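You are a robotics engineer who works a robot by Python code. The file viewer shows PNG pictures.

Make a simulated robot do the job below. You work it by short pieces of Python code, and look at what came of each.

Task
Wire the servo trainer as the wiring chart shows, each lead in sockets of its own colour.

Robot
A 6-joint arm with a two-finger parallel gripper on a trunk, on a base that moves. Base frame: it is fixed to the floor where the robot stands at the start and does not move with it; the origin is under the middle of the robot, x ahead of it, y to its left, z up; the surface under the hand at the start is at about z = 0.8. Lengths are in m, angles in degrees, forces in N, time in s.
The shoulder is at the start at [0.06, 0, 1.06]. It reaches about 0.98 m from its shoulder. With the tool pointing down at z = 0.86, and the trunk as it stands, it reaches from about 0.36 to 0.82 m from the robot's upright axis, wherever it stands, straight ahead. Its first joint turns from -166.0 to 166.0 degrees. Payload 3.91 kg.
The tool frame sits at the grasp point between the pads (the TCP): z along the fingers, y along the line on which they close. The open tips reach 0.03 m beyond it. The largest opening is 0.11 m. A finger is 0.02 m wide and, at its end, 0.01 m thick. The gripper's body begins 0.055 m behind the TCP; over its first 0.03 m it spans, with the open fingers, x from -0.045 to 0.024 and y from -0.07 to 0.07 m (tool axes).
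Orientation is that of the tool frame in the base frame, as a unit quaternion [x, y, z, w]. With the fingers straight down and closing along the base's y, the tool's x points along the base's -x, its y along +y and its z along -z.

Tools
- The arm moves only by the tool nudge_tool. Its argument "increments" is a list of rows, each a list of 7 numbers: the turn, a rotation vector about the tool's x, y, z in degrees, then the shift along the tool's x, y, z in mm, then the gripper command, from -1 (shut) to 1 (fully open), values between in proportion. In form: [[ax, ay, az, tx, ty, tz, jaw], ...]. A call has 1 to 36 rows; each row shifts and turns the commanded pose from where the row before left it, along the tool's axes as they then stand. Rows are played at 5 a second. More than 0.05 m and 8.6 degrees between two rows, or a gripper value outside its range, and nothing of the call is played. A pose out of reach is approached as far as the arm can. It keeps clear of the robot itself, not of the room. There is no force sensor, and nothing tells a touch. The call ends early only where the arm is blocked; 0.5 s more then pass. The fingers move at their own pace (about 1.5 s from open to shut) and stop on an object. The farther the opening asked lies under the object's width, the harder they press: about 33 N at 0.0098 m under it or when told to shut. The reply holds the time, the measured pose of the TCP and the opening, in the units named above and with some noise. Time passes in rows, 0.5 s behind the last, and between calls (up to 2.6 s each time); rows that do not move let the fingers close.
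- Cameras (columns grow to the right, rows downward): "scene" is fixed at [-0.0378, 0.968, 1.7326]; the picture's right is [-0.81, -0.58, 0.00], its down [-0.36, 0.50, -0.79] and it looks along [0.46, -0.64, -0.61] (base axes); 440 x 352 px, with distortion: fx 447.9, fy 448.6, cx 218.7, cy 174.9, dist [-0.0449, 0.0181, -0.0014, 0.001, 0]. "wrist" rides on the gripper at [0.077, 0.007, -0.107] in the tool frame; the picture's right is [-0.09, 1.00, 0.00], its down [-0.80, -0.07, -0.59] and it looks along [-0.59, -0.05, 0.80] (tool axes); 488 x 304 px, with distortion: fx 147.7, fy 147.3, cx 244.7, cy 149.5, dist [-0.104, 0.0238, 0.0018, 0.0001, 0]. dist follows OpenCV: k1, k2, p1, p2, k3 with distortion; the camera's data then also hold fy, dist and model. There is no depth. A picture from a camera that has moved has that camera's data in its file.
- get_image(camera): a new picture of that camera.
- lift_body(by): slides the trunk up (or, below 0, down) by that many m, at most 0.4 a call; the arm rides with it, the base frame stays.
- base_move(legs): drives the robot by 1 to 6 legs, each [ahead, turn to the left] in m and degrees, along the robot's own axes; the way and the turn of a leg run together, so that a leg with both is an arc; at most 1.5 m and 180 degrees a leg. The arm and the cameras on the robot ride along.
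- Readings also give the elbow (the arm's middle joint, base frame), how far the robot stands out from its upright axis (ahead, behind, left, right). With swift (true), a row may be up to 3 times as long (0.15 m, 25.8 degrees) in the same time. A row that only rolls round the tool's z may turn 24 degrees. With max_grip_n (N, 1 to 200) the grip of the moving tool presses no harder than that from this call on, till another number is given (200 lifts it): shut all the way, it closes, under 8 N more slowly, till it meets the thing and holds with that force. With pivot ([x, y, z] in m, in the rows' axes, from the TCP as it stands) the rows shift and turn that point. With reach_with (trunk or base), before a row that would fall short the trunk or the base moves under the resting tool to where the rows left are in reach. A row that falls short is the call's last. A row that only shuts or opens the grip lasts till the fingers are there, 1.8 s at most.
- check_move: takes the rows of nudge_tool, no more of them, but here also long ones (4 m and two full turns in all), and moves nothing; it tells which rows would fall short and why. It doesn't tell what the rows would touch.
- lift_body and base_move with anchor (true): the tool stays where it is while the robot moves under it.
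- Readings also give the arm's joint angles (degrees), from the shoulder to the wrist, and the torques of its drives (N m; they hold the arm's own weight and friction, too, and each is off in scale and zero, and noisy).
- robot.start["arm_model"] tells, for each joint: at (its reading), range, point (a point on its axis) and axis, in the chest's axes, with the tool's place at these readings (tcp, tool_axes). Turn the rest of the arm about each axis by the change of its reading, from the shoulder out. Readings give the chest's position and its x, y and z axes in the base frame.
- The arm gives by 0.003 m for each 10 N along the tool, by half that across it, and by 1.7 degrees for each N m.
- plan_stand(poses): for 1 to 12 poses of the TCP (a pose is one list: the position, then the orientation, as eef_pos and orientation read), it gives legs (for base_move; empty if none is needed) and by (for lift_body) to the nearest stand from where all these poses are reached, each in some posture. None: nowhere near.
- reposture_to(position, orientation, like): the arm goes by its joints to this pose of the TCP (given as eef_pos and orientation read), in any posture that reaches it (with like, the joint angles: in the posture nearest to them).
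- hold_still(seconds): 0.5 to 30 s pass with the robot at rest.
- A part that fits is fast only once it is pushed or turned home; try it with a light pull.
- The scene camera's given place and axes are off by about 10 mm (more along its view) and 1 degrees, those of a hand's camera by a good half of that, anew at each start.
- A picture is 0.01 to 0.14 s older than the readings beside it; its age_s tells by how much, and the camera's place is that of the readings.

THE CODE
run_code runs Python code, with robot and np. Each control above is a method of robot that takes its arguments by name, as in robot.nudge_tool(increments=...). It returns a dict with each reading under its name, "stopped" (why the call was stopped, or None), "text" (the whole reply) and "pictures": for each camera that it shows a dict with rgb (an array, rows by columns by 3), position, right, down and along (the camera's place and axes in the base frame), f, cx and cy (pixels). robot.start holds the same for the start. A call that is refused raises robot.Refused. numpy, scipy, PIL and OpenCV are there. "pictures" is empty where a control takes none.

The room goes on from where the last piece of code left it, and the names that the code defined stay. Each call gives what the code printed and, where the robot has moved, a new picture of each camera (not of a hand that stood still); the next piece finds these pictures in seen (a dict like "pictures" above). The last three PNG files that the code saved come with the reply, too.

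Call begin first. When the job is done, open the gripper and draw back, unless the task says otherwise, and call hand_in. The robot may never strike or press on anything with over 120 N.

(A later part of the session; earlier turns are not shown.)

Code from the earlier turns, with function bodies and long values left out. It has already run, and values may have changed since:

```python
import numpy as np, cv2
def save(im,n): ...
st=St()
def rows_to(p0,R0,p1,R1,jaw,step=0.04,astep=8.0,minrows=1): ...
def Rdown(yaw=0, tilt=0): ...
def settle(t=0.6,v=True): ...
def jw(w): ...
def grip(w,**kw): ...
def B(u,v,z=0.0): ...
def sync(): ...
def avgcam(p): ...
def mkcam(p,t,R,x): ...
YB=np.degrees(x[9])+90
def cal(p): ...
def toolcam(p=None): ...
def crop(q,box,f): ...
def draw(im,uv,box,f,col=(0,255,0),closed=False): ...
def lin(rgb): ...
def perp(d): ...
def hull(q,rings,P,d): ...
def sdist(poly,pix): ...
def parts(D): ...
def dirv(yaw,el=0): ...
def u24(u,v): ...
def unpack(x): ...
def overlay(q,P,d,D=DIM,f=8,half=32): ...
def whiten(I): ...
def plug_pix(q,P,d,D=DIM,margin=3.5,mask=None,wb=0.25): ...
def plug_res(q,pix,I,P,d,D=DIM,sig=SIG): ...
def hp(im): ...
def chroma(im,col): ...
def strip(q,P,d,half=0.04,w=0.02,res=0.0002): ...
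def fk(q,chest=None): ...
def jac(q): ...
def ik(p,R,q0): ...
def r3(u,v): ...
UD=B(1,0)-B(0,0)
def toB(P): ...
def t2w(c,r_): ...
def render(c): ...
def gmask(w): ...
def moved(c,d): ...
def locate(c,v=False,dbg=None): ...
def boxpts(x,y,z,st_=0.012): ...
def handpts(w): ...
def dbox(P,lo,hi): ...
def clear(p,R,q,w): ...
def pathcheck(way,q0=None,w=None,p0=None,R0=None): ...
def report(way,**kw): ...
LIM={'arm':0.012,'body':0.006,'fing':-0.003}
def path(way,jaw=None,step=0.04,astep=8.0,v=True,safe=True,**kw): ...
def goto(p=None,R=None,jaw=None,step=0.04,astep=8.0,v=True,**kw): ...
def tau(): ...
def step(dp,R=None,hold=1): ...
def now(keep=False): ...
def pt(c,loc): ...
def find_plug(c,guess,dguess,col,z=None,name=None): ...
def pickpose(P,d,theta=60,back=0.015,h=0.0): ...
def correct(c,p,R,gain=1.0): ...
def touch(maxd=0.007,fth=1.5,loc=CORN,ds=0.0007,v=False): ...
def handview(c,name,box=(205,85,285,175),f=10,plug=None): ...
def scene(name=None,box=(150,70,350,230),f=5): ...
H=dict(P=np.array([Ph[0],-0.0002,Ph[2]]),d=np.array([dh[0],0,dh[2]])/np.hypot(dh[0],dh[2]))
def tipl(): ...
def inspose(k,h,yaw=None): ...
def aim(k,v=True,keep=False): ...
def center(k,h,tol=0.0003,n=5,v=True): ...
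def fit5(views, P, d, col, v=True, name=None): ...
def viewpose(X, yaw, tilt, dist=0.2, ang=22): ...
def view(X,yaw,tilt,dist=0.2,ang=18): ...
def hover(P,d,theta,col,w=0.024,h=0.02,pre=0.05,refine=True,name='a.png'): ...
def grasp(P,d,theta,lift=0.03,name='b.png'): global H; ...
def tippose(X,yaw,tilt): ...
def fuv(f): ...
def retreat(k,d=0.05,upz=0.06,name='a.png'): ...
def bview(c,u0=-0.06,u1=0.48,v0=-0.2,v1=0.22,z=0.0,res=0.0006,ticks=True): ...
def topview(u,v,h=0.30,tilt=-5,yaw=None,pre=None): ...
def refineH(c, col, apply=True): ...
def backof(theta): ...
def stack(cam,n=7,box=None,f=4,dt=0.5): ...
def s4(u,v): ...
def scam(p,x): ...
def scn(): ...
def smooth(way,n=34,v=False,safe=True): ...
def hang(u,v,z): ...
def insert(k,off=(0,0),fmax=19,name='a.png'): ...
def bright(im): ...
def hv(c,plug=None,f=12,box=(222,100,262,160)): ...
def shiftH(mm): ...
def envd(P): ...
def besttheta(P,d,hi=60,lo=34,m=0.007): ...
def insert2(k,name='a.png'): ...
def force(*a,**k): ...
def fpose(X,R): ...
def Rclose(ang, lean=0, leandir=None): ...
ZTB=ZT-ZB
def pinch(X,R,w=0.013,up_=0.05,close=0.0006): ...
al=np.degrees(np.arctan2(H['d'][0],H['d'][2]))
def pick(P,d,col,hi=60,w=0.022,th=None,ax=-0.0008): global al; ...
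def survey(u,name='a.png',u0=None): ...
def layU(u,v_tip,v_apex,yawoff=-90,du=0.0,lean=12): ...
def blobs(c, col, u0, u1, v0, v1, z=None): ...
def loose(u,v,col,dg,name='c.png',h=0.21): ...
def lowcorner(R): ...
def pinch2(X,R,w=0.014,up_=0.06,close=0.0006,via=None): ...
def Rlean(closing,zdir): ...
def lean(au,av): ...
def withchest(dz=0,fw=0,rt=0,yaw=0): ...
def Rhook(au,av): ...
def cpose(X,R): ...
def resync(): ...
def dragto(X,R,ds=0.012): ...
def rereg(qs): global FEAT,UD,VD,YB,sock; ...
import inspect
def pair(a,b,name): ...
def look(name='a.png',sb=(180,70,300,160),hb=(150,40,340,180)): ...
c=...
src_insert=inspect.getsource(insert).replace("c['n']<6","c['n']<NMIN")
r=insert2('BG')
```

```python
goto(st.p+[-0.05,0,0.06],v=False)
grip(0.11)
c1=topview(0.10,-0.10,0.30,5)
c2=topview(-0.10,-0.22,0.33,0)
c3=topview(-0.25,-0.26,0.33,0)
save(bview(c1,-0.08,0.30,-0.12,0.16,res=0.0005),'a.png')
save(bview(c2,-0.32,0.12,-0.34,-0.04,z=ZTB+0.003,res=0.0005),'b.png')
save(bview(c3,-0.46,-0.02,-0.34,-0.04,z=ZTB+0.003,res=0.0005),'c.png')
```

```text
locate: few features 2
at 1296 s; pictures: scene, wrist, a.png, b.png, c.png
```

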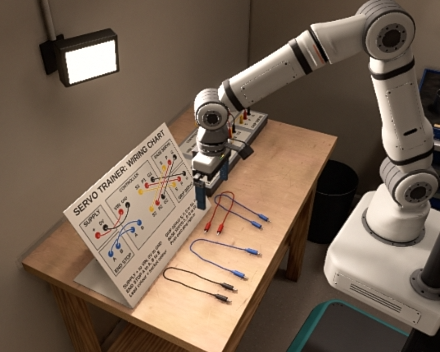

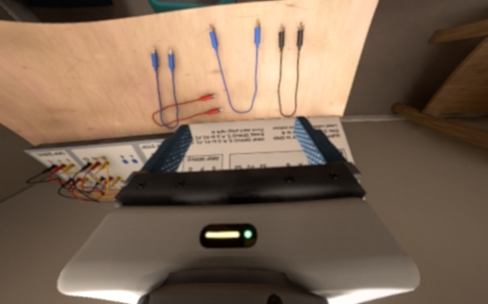

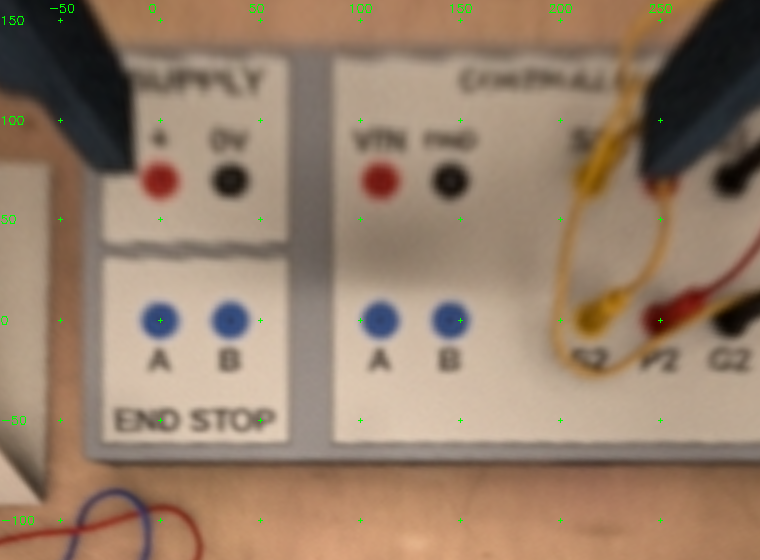

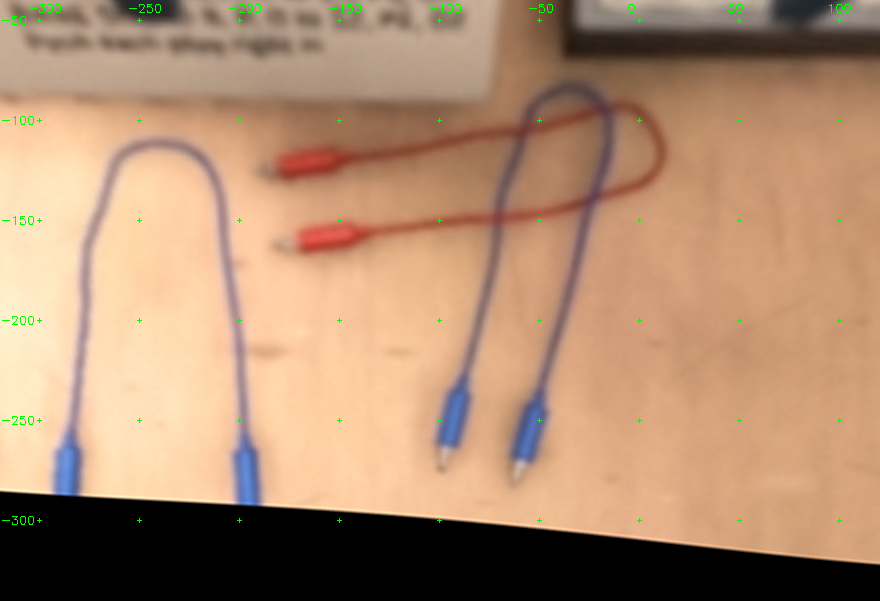

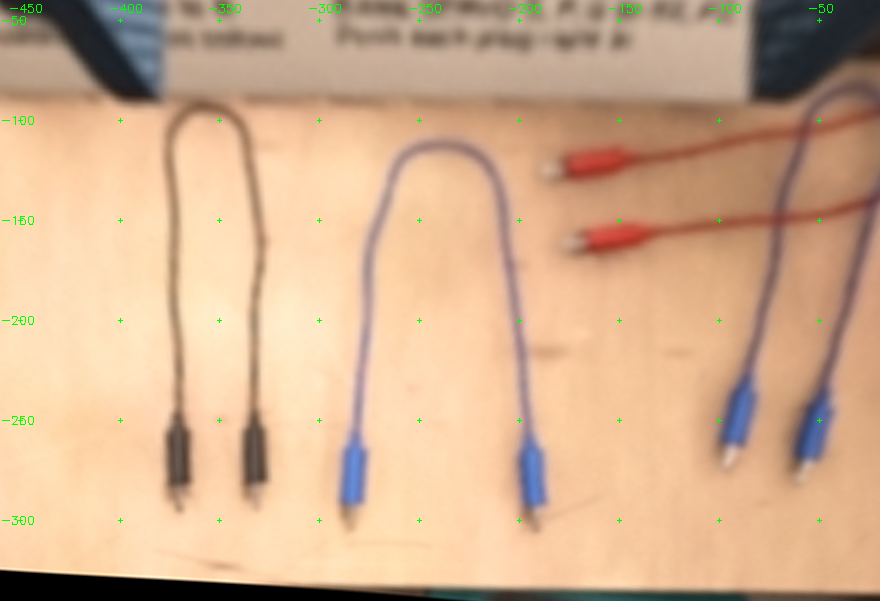

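```python
P,d,c=loose(-0.157,-0.158,'red',-UD,h=0.26)
th=besttheta(P,d)
print(LIM)
```

```text
plug front [0.4772 0.2167 0.8067] dir 107.1 score 0.87
uv [-0.169 -0.162 -0.034]
theta 60 {'body-chart': 10, 'fing-chart': 37, 'body-table': 12, 'fing-table': -1, 'body-board': 20} [ -1.  53.   0. 111.  66.  65.  17.]
{'arm': 0.012, 'body': 0.006, 'fing': -0.003}
at 1298 s; pictures: scene, wrist, c.png
```

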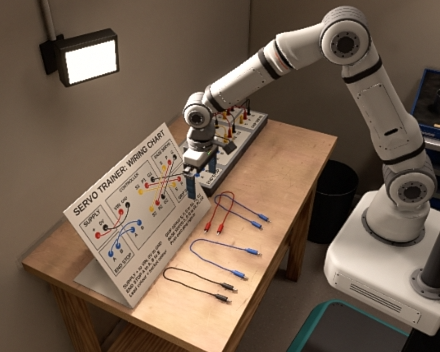

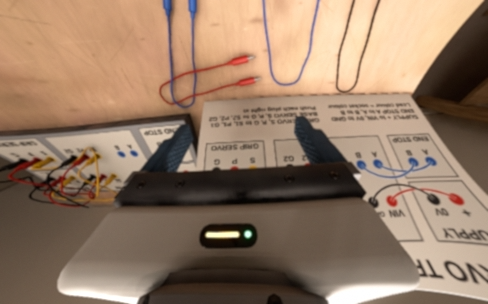

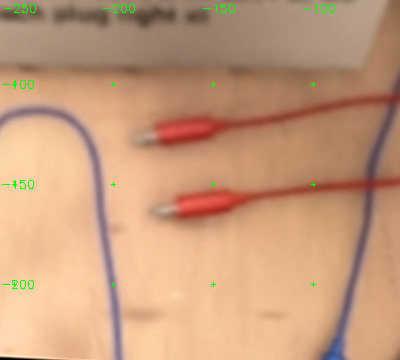

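```python
p,R=pickpose(P,d,58,backof(58),0.02)
way=[(st.p+[-0.03,0,0.02],st.R),(p+[-0.02,0,0.11],R)]
report(way); path(way,jaw=jw(0.022),v=False)
pick(P,d,'red',hi=58)
print(al)
Hs=dict(H)
for t in (32,40,44,46,48,50):
    th=90-t; pp,RR=pickpose(P,d,th,backof(th),0); H=dict(P=RR.inv().apply(P-pp),d=RR.inv().apply(d))
    for k,yo in (('SP',30),('SP',15),('S0',20),('S0',0),('VIN',0),('GND',0)):
        p,R=inspose(k,-0.015,YB+yo); q,e=ik(p,R,np.array([5,55,0,70,20,30,-20.])); print(t,k,yo,np.round(q),round(e,4),{k:round(float(v)*1000) for k,v in clear(p,R,q,0.012).items() if v<0.03})
H=Hs
```

```text
{} qmin [-26.  21.   0. 103.  -0.  50.  16.] qmax [ -2.  34.   0. 118.  61.  69.  29.] min|q6| 50 step 4 ikerr 0.0
theta 58 {'body-chart': 12, 'fing-chart': 37, 'body-table': 15, 'fing-table': -1, 'body-board': 23} [ -2.  52.   0. 112.  66.  64.  18.]
plug front [0.4766 0.2195 0.8067] dir 106.1 score 0.81
shift mm [-0.6  2.8  0. ]
{'body-chart': 13, 'fing-chart': 39, 'body-table': 15, 'fing-table': -1, 'body-board': 25} qmin [ -2.  50.   0. 112.  65.  63.  17.] qmax [ -2.  52.   0. 112.  67.  64.  20.] min|q6| 63 step 1 ikerr 0.0001
touch [0.2 4.9 3.5] corner [0.4792 0.2051 0.8004]
open 0.0108
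{'P': array([ 0.00323509, -0.0002    ,  0.03846786]), 'd': array([0.52617443, 0.        , 0.85037666])}
open 0.0108
front edge shift mm -2.0
31.74733926103749
32 SP 30 [ -1.  46.   0.  95.  57.  23. -89.] 0.0 {'fing-board': 4}
32 SP 15 [ -4.  44.   0.  99.  58.  13. -74.] 0.0 {'body-chart': 25, 'fing-board': 4}
32 S0 20 [  1.  45.   0.  97.  58.  18. -83.] 0.0 {'fing-board': 4}
32 S0 0 [ -3.  44.   0. 100.  32.   6. -36.] 0.0 {'fing-board': 4}
32 VIN 0 [  4.  45.   0.  97.  46.  10. -57.] 0.0 {'fing-board': 4}
32 GND 0 [  8.  46.   0.  95.  47.  12. -60.] 0.0 {'fing-board': 4}
40 SP 30 [   1.   45.    0.  100.   85.   24. -117.] 0.0001 {'fing-board': 4}
40 SP 15 [  -3.   44.    0.  104.  112.   15. -129.] 0.0 {'body-chart': 27, 'fing-board': 4}
40 S0 20 [   2.   45.    0.  101.   95.   20. -120.] 0.0 {'fing-board': 4}
40 S0 0 [  -3.   43.    0.  105.  154.    9. -159.] 0.0 {'fing-board': 4}
40 VIN 0 [   5.   44.    0.  102.  123.   11. -134.] 0.0 {'fing-board': 4}
40 GND 0 [   8.   45.    0.  100.  110.   12. -124.] 0.0 {'fing-board': 4, 'body-plugs': 25}
44 SP 30 [   2.   46.    0.  101.   97.   27. -129.] 0.0 {'fing-board': 4}
44 SP 15 [  -2.   44.    0.  106.  127.   19. -145.] 0.0 {'body-chart': 28, 'fing-board': 4}
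44 S0 20 [   3.   45.    0.  103.  109.   23. -134.] 0.0 {'fing-board': 4}
44 S0 0 [  -3.   43.    0.  107.  164.   15. -168.] 0.0 {'fing-board': 4}
44 VIN 0 [   5.   44.    0.  104.  141.   15. -152.] 0.0 {'fing-board': 4}
44 GND 0 [   9.   45.    0.  103.  130.   16. -144.] 0.0 {'fing-board': 4, 'body-plugs': 21}
46 SP 30 [   2.   46.    0.  102.  101.   29. -134.] 0.0 {'fing-board': 4}
46 SP 15 [  -2.   44.    0.  107.  132.   21. -150.] 0.0 {'body-chart': 28, 'fing-board': 4}
46 S0 20 [   3.   45.    0.  104.  114.   25. -140.] 0.0 {'fing-board': 4}
46 S0 0 [  -3.   44.    0.  108.  166.   18. -171.] 0.0001 {'fing-board': 4}
46 VIN 0 [   5.   45.    0.  105.  146.   18. -157.] 0.0 {'fing-board': 4}
46 GND 0 [   9.   45.    0.  104.  136.   19. -150.] 0.0 {'fing-board': 4, 'body-plugs': 19}
48 SP 30 [   3.   46.    0.  103.  105.   31. -138.] 0.0 {'body-board': 28, 'fing-board': 4}
48 SP 15 [  -2.   44.    0.  108.  136.   24. -154.] 0.0 {'body-chart': 28, 'fing-board': 4}
48 S0 20 [   4.   45.    0.  105.  118.   27. -144.] 0.0 {'fing-board': 4}
48 S0 0 [  -3.   44.    0.  109.  167.   21. -172.] 0.0 {'fing-board': 4}
48 VIN 0 [   6.   45.    0.  106.  149.   21. -161.] 0.0 {'fing-board': 4}
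48 GND 0 [   9.   46.    0.  104.  141.   21. -155.] 0.0 {'fing-board': 4, 'body-plugs': 17}
50 SP 30 [   3.   47.    0.  103.  109.   33. -142.] 0.0 {'body-board': 22, 'fing-board': 4}
50 SP 15 [  -1.   45.    0.  108.  140.   27. -158.] 0.0 {'body-chart': 29, 'body-board': 29, 'fing-board': 4}
50 S0 20 [   4.   46.    0.  106.  122.   29. -148.] 0.0001 {'body-board': 26, 'fing-board': 4}
50 S0 0 [  -3.   44.    0.  110.  168.   24. -173.] 0.0 {'fing-board': 4}
50 VIN 0 [   6.   45.    0.  107.  152.   24. -164.] 0.0 {'fing-board': 4}
50 GND 0 [   9.   46.    0.  105.  144.   24. -158.] 0.0 {'fing-board': 4, 'body-plugs': 16}
at 1312 s; pictures: scene, wrist, a.png, b.png
```

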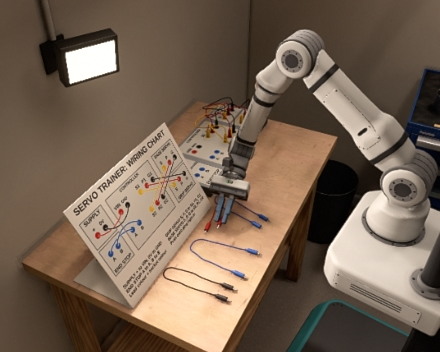

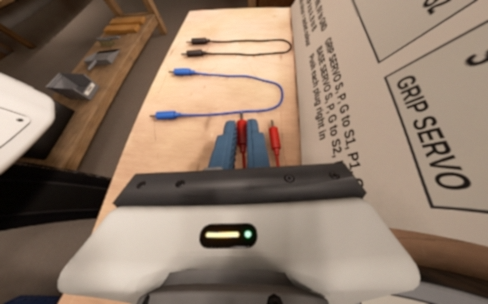

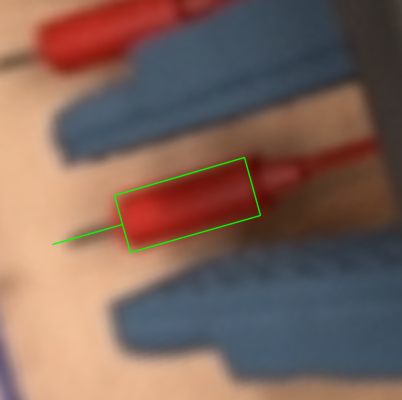

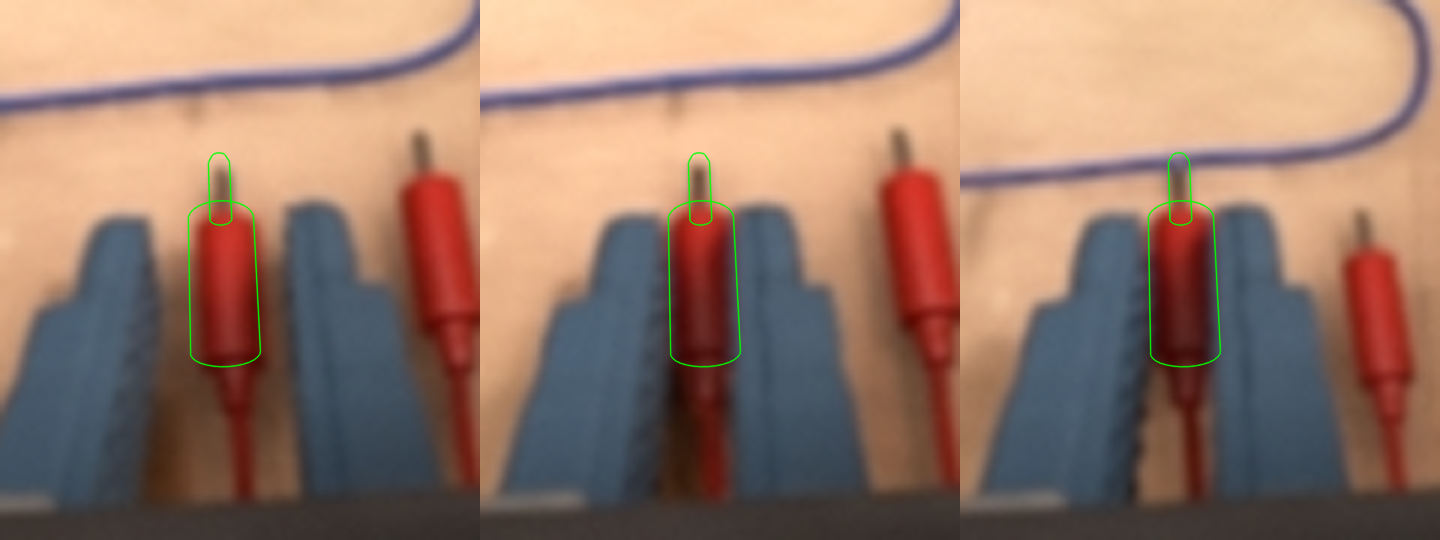

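```python
H['P']=H['P']+H['d']*(-0.0008)
way=[tippose(B(-0.18,-0.18,0.05),YB-80,-50),tippose(B(-0.17,-0.19,0.14),YB-55,-30),hang(-0.15,-0.19,1.07)]
report(way); smooth(way,36); settle(0.6,v=False)
look(sb=(160,130,300,290),hb=(120,0,370,180));
```

```text
{} qmin [-28.   3.   0. 108.   0.  55.  19.] qmax [ -2.  48.   0. 123.  66.  68.  45.] min|q6| 55 step 5 ikerr 0.0
at 1320 s; pictures: scene, wrist, a.png
```

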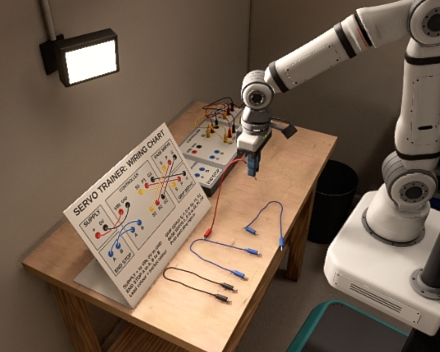

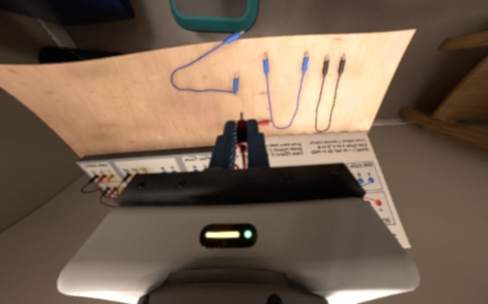

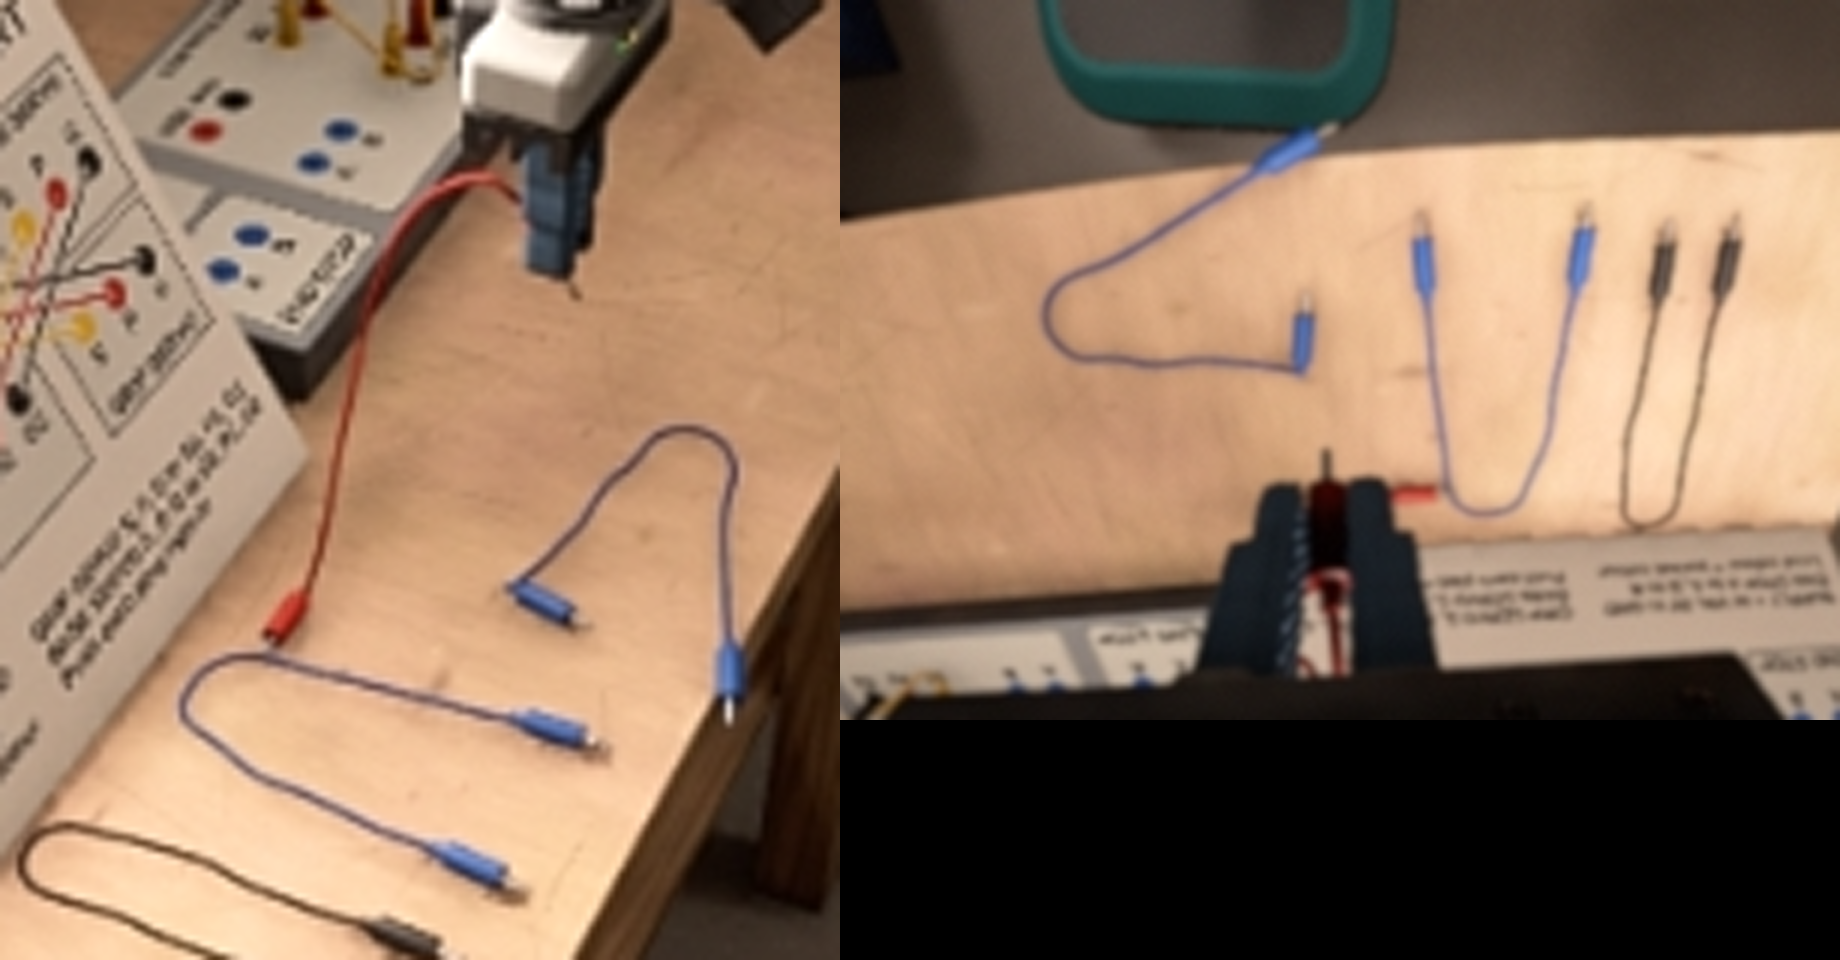

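```python
c=now(True)
save(bview(c,-0.24,0.10,-0.40,-0.10,z=ZTB+0.004,res=0.0004),'b.png')
scene('a.png',box=(230,185,310,265),f=10);
```

```text
at 1324 s; pictures: b.png, a.png
```

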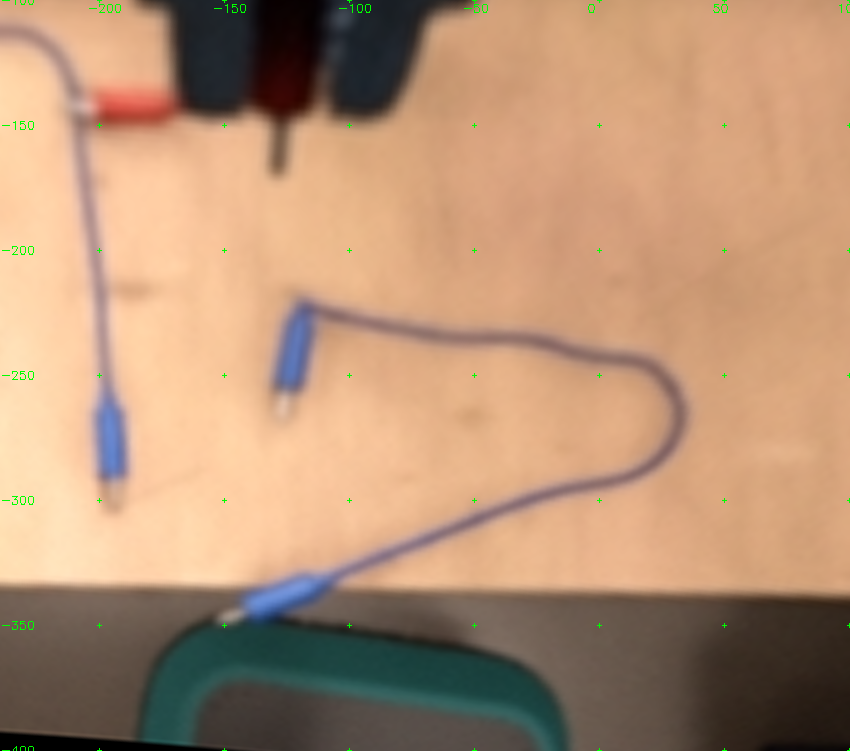

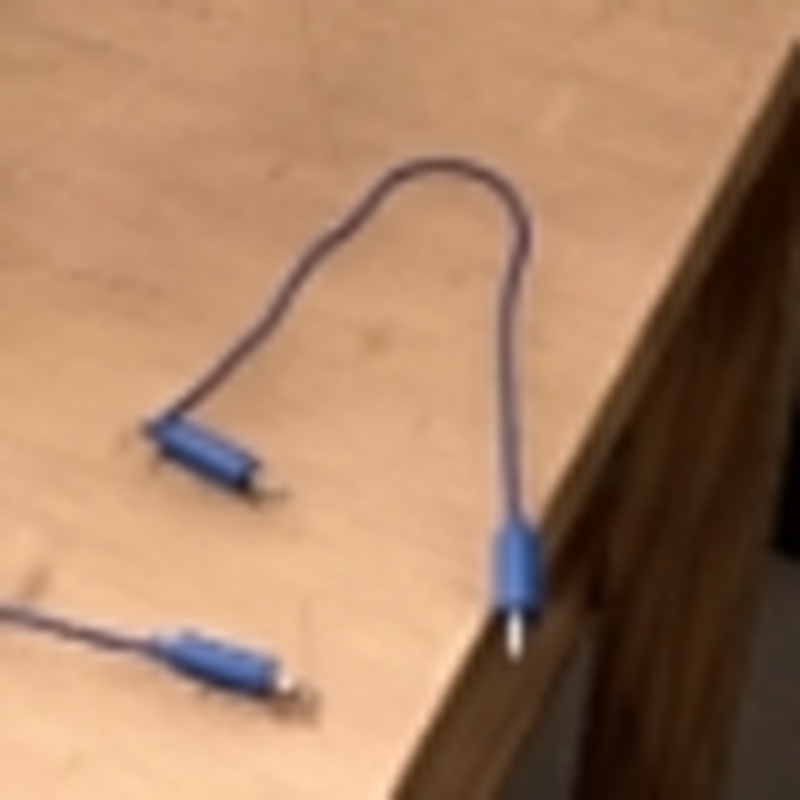

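```python
def cen(rgb,box):
    im=rgb[box[1]:box[3],box[0]:box[2]].astype(float); w=np.clip(im[...,2]-im[...,0]-15,0,None)
    yy,xx=np.mgrid[:w.shape[0],:w.shape[1]]; return np.array([(xx*w).sum(),(yy*w).sum()])/w.sum()+box[:2]
c2=now()
for nm,rgb in (('seen',seen['wrist']['rgb']),('1324',c['rgb']),('now',c2['rgb'])):
    a=cen(rgb,np.array([222,28,246,46])); b=cen(rgb,np.array([230,74,243,96])); print(nm,np.round(a,2),np.round(b,2),np.round(a-b,2))
print(st.last['time_s'])
```

```text
seen [232.19  35.96] [235.22  84.78] [ -3.03 -48.81]
1324 [232.16  35.99] [235.24  84.71] [ -3.08 -48.72]
now [232.15  35.97] [235.23  84.73] [ -3.08 -48.76]
1319.7
at 1326 s; pictures: none, as the robot has not moved
```

```python
way=[hang(-0.05,-0.165,1.07),hang(0.21,-0.165,1.07)]
report(way); smooth(way,30); settle(0.5,v=False)
c=look(sb=(180,110,320,260),hb=(150,0,400,180))
save(bview(c,-0.2,0.3,-0.38,-0.05,z=ZTB+0.005,res=0.0006),'b.png')
```

```text
{} qmin [-28.   2.   0. 111.  -0.  54. -32.] qmax [ 23.  12.   0. 123.   0.  57.  20.] min|q6| 54 step 4 ikerr 0.0
at 1336 s; pictures: scene, wrist, a.png, b.png
```

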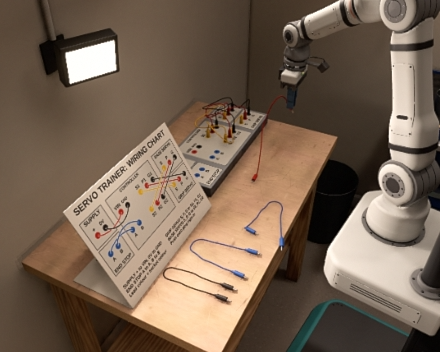

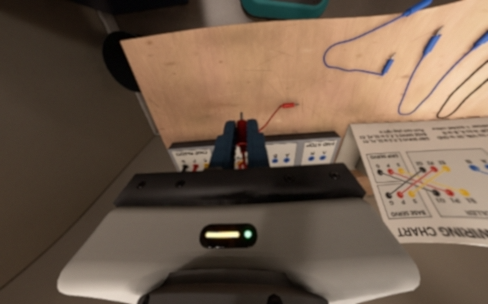

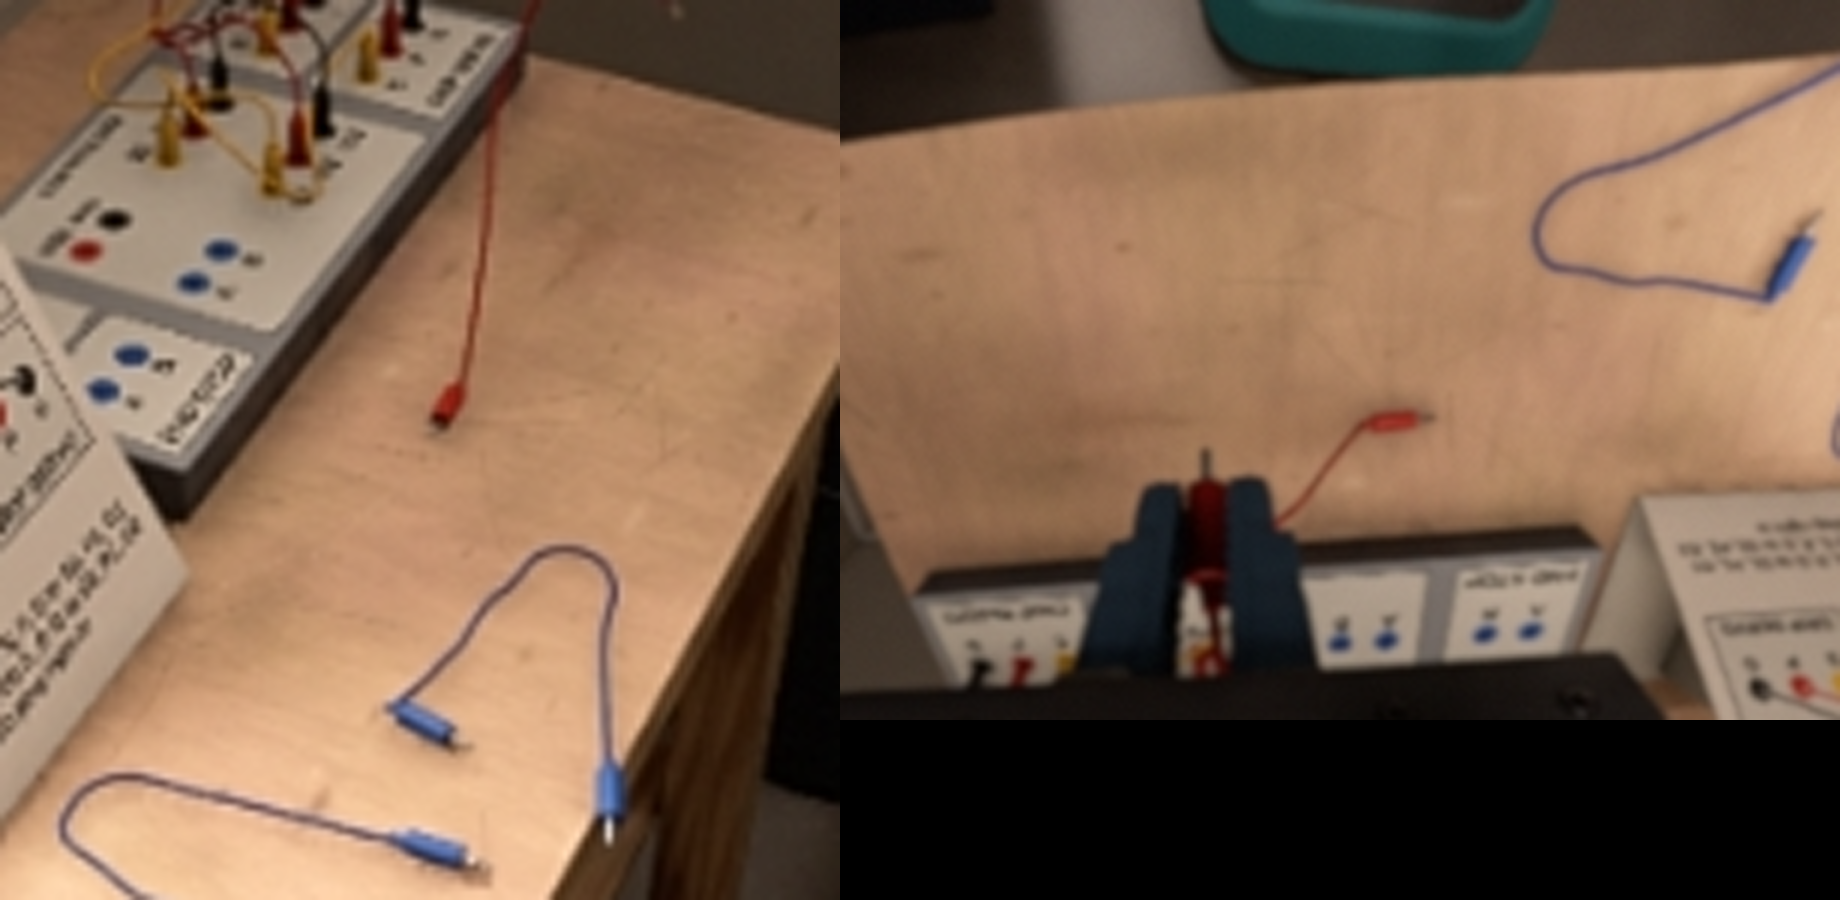

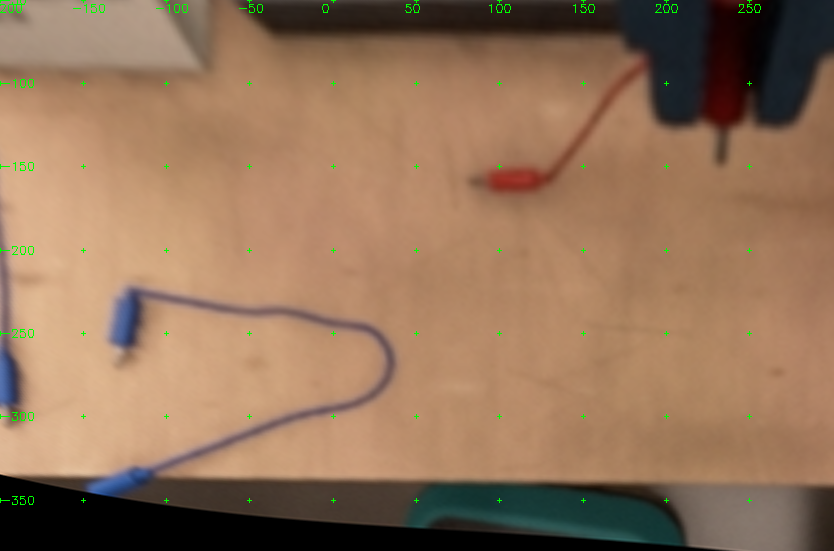

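```python
way=[tippose(B(0.18,-0.16,0.14),YB+8,8),tippose(B(0.13,-0.06,0.08),YB+20,26),tippose(B(0.11,0.04,0.035),YB+20,al),inspose('VIN',0.012,YB+20)]
report(way); smooth(way,36); settle(0.6,v=False)
c,e=aim('VIN'); look(sb=(170,90,290,210));
```

```text
{'fing-board': 29} qmin [  8.  12.   0.  93.  -0.  25. -82.] qmax [ 23.  44.   0. 112.  51.  57. -31.] min|q6| 25 step 9 ikerr 0.0
tip-sock u,v,z mm [1.21 1.21 8.23] n 13 rms 0.16 axis [-0.2  0.1]
at 1344 s; pictures: scene, wrist, a.png
```

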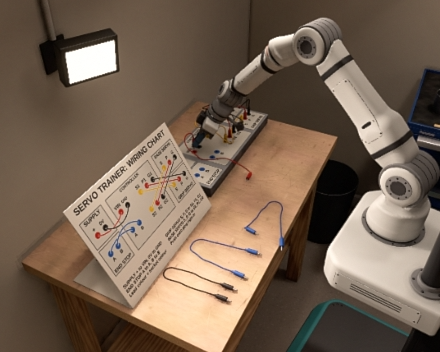

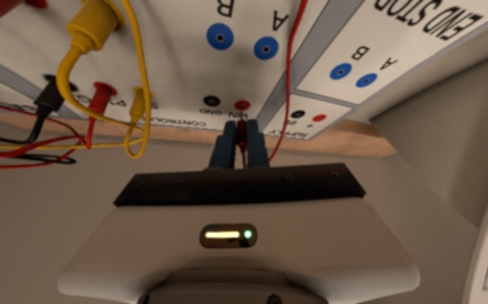

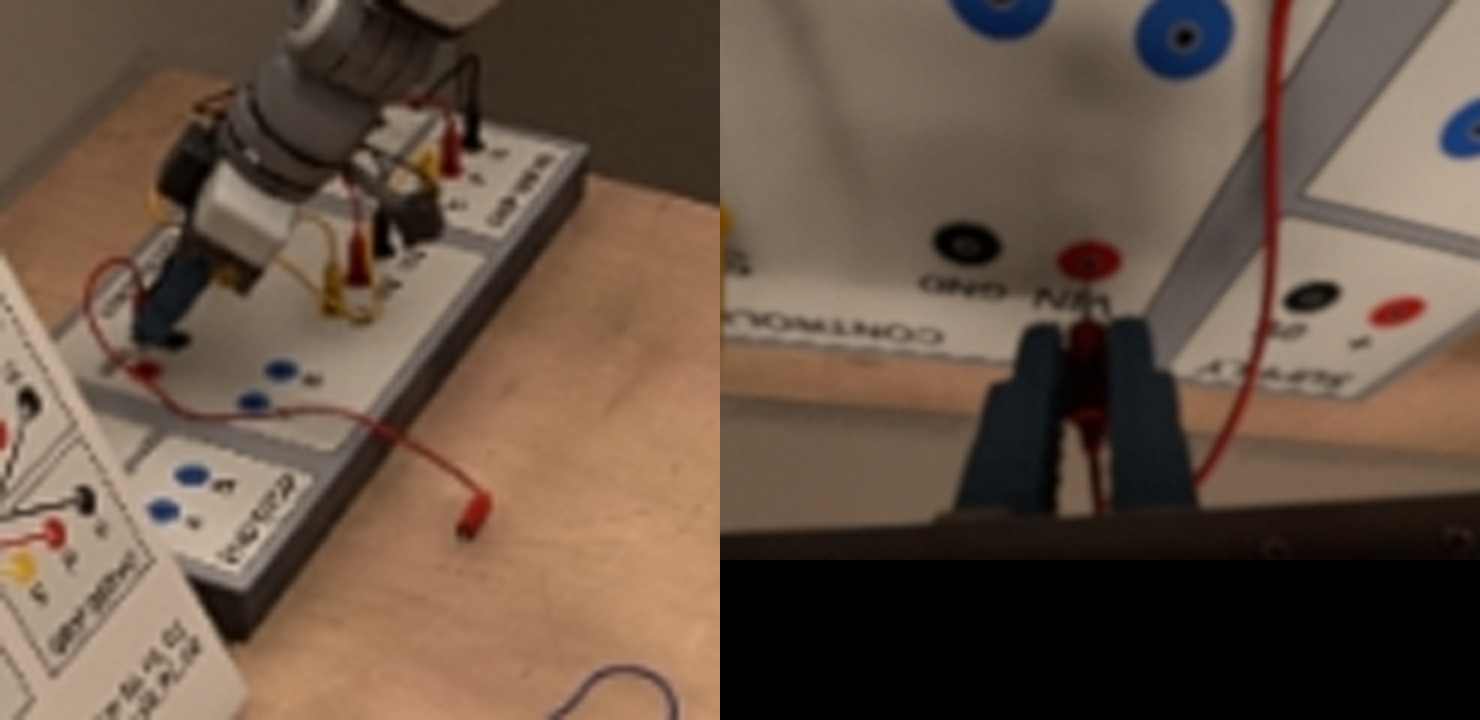

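```python
r=insert2('VIN'); print(r)
if r=='home': retreat('VIN',d=0.06,upz=0.08,name='b.png')
```

```text
-0.1,-0.0,2.8:-0 0.4,-0.7,1.4:1 0.4,-0.3,0.5:0 0.4,0.1,-1.1:0 0.0,0.0,-2.0:-0 0.1,0.1,-2.1:0 0.2,0.1,-2.9:1 0.2,0.2,-3.6:3 0.2,0.1,-4.1:3 0.1,0.2,-4.9:3 0.1,0.2,-7.4:2 0.1,0.2,-8.0:5 0.2,0.2,-8.6:6 0.1,0.2,-9.1:7 0.1,0.2,-10.2:9 0.2,0.2,-12.6:7 0.1,0.2,-14.1:7 0.1,0.2,-14.1:9 0.2,0.2,-14.1:12 0.1,0.3,-14.2:15 0.1,0.3,-14.2:18 0.1,0.3,-14.2:22
VIN home F [-1.2 -2.9 22.1] n 11 axis [0.6 0.4] open 0.0108
eased [ 0.7 -0.6  1.9] -14.17
tip-sock u,v,z mm [ -0.35   1.29 -15.73] n 12 rms 0.09 axis [-0.1  0.1]
home
F [ 0.2 -1.5  2. ]
at 1367 s; pictures: scene, wrist, a.png, b.png
```

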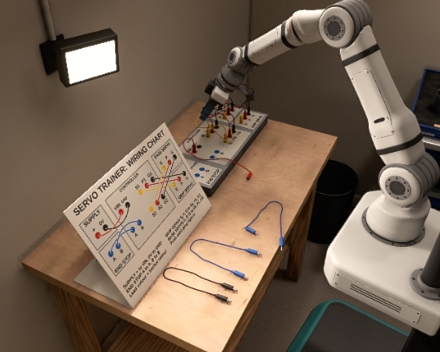

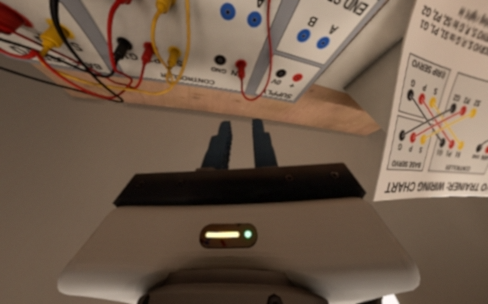

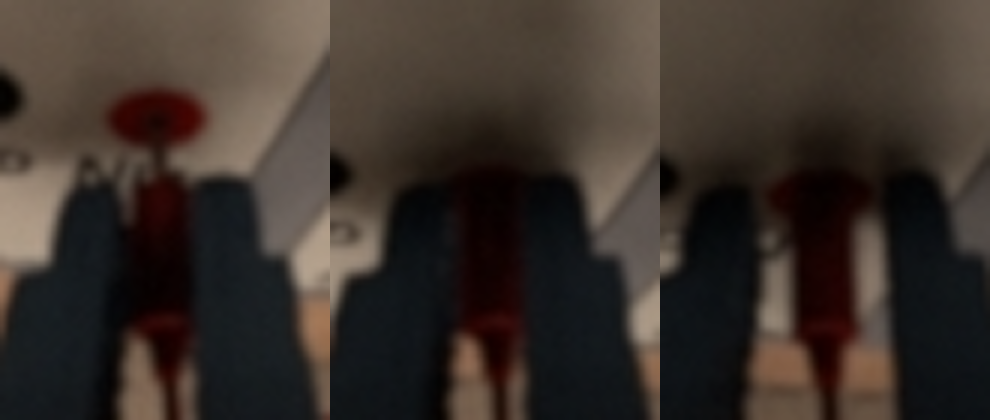

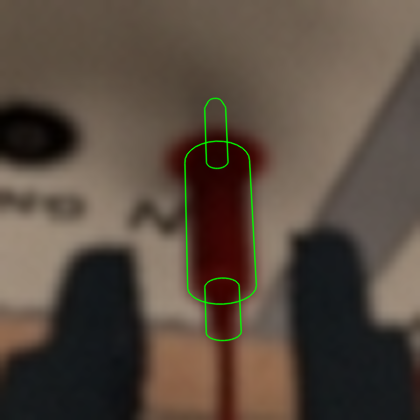

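```python
grip(0.11)
c=topview(-0.05,-0.30,0.24,-10,pre=[(st.p+[-0.1,0,0.05],st.R)])
save(bview(c,-0.18,0.08,-0.37,-0.19,z=ZTB+0.002,res=0.0003),'b.png')
X=B(-0.06,-0.312,ZTB)
for ang,lean in ((-69,0),(-69,-10),(-69,-20),(111,0)):
    R=Rclose(ang,lean); way=[fpose(X+[0,0,0.06],R),fpose(X,R)]; print(ang,lean); report(way)
    print(robot.check_move(increments=sum([rows_to(a[0],a[1],b[0],b[1],st.jaw,0.3,60) for a,b in zip([(st.p,st.R)]+way[:-1],way)],[]))['text'])
```

```text
locate: few features 0
-69 0
{'fing-table': -1} qmin [-17.  15.   0. 127.   0.   7.   4.] qmax [-13.  27.   0. 146.   4.  47.  77.] min|q6| 7 step 7 ikerr 0.0
every row is in reach
-69 -10
{'fing-table': -12} qmin [-16.  16.   0. 127.   1.  21.   4.] qmax [-14.  30.   0. 140.   3.  47.  74.] min|q6| 21 step 5 ikerr 0.0001
every row is in reach
-69 -20
{'fing-table': -20} qmin [-15.  16.   0. 127.  -0.  34.   4.] qmax [-14.  34.   0. 133.   4.  47.  73.] min|q6| 34 step 6 ikerr 0.0
every row is in reach
111 0
{'fing-table': -1} qmin [ -17.   15.    0.  127.   -4.    7. -103.] qmax [-14.  27.   0. 146.   1.  47.   4.] min|q6| 7 step 7 ikerr 0.0001
every row is in reach
at 1372 s; pictures: scene, wrist, b.png
```

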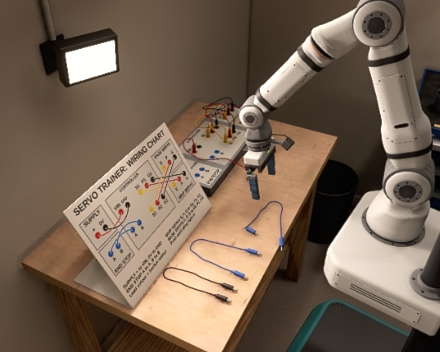

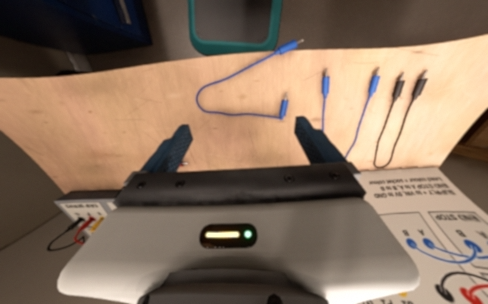

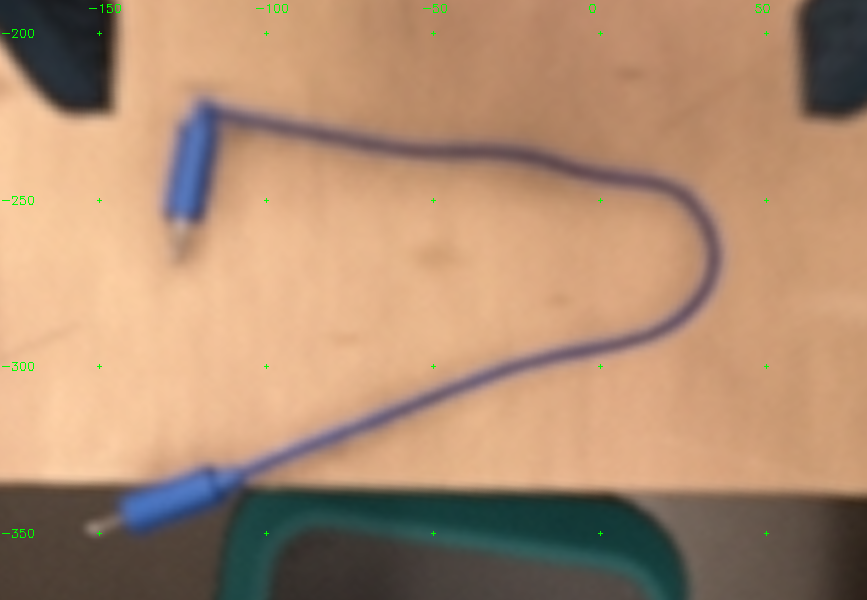

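```python
R=Rdown(YB-69,-25); X=B(-0.060,-0.3135,ZTB); loc=lowcorner(R)
report([(X+[0,0,0.06]-R.apply(loc),R),(X-R.apply(loc),R)])
im=pinch2(X,R,w=0.014)
pair(im,handview(now(),None,f=6),'a.png')
```

```text
{'fing-table': -1} qmin [-14.  16.   0. 127.   1.  29.   4.] qmax [ -1.  32.   0. 141.  50.  47.  27.] min|q6| 29 step 4 ikerr 0.0
touch [-0.84054841 -0.97312133  2.9007545 ] [-0.0580737  -0.31224373 -0.04009784]
open 0.0022
at 1383 s; pictures: scene, wrist, a.png
```

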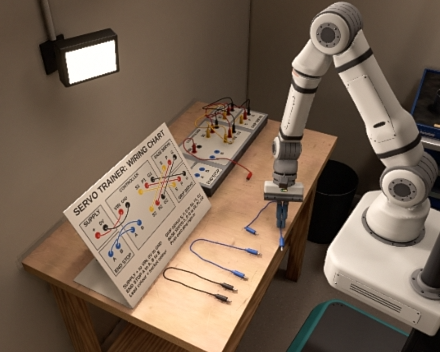

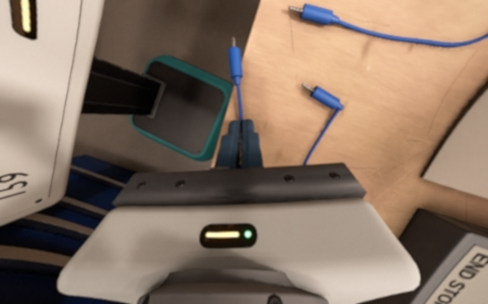

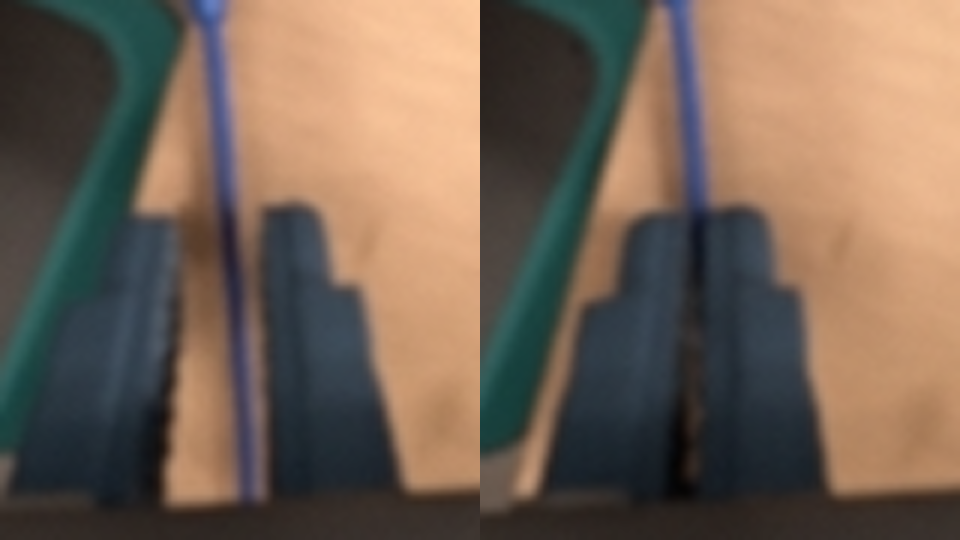

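```python
fp=lambda X,R:(X-R.apply(lowcorner(R)),R)
R1=Rdown(YB-69,-25); R2=Rdown(YB-75,-25); R3=Rdown(YB-80,-25)
way=[fp(B(-0.055,-0.311,ZTB+0.012),R1),fp(B(-0.03,-0.292,ZTB+0.014),R2),fp(B(-0.015,-0.28,ZTB+0.012),R3),fp(B(-0.012,-0.279,ZTB+0.006),R3)]
report(way); smooth(way,18); settle(0.5,v=False)
grip(0.014); settle(0.5,v=False); goto(st.p+[0,0,0.05],step=0.015,v=False); grip(0.11)
c=topview(0.0,-0.24,0.28,0)
save(bview(c,-0.2,0.22,-0.35,-0.08,z=ZTB+0.004,res=0.0005),'b.png')
```

```text
{'fing-table': 5} qmin [ -1.  30.   0. 136.  45.  29.  14.] qmax [  7.  32.   0. 140.  49.  32.  21.] min|q6| 29 step 3 ikerr 0.0001
at 1395 s; pictures: scene, wrist, b.png
```

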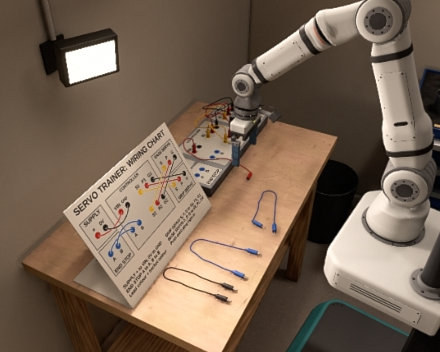

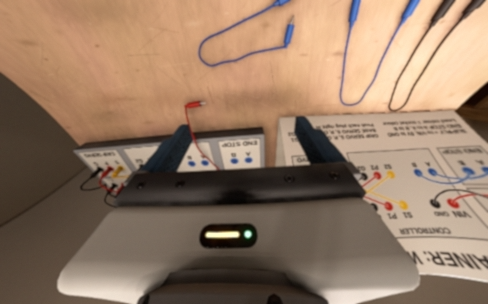

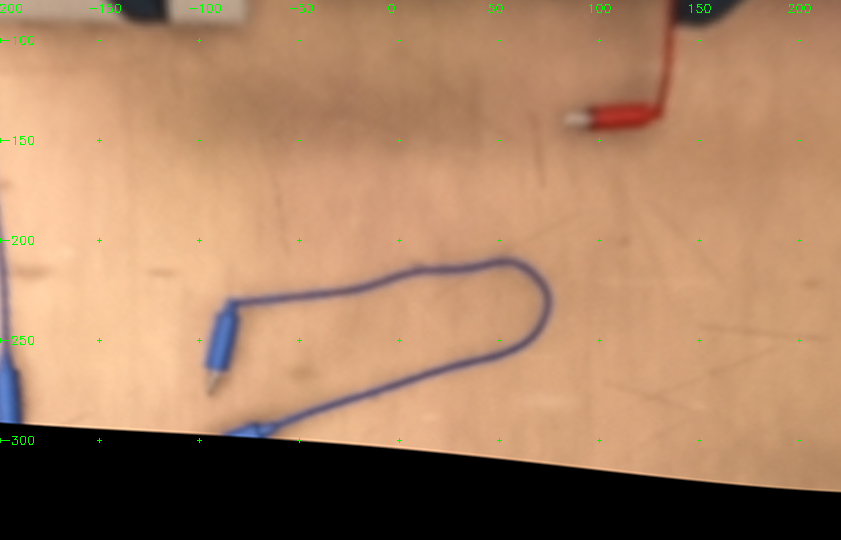

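```python
P,d,c=loose(0.11,-0.139,'red',-UD,h=0.24)
th=besttheta(P,d)
for t in (44,46,48,50,54):
    p,R=pickpose(P,d,t,backof(t),0.0); q,e=ik(p,R,pathcheck([(p+[0,0,0.08],R)])[1][-1]); print(t,{k:round(float(v)*1000) for k,v in clear(p,R,q,0.024).items() if v<0.04})
```

```text
plug front [ 0.5392 -0.0397  0.8067] dir 104.3 score 0.85
uv [ 0.094 -0.14  -0.034]
theta 46 {'body-table': 33, 'fing-table': -1, 'body-board': 9, 'fing-board': 37} [22. 53.  0. 96. 39. 68. 26.]
44 {'body-table': 36, 'fing-table': -1, 'body-board': 11, 'fing-board': 38}
46 {'body-table': 33, 'fing-table': -1, 'body-board': 9, 'fing-board': 37}
48 {'body-table': 30, 'fing-table': -1, 'body-board': 7, 'fing-board': 37}
50 {'body-table': 27, 'fing-table': -1, 'body-board': 4, 'fing-board': 37}
54 {'body-table': 21, 'fing-table': -1, 'body-board': 3, 'fing-board': 36}
at 1396 s; pictures: scene, wrist, c.png
```

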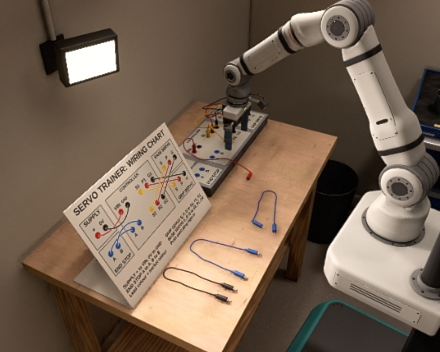

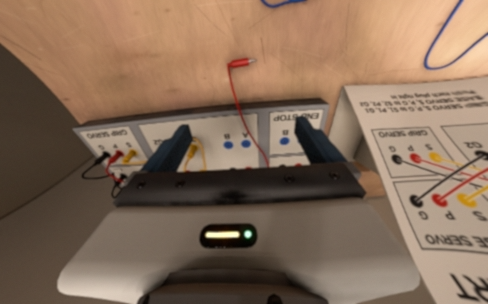

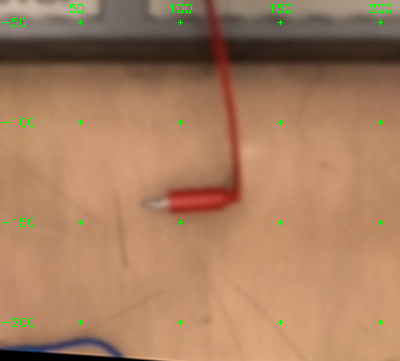

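```python
p,R=pickpose(P,d,46,backof(46),0.02)
way=[(p+[-0.02,0,0.10],R)]
report(way); path(way,jaw=jw(0.022),v=False)
pick(P,d,'red',th=46); print(al)
```

```text
{} qmin [  5.  30.   0.  96.   0.  49. -13.] qmax [ 23.  39.   0. 102.  36.  76.  32.] min|q6| 49 step 3 ikerr 0.0
plug front [ 0.5383 -0.0375  0.8067] dir 103.3 score 0.83
shift mm [-0.9  2.2  0. ]
{'body-table': 33, 'fing-table': -1, 'body-board': 10, 'fing-board': 40} qmin [22. 52.  0. 96. 38. 67. 26.] qmax [22. 53.  0. 97. 39. 69. 28.] min|q6| 67 step 1 ikerr 0.0001
touch [-0.3 -0.   1.3] corner [ 0.5438 -0.0569  0.8   ]
open 0.0113
{'P': array([ 0.00815303, -0.0002    ,  0.0388728 ]), 'd': array([0.69815705, 0.        , 0.71594465])}
open 0.0113
front edge shift mm -2.0
44.279330158807916
at 1409 s; pictures: scene, wrist, a.png, b.png
```

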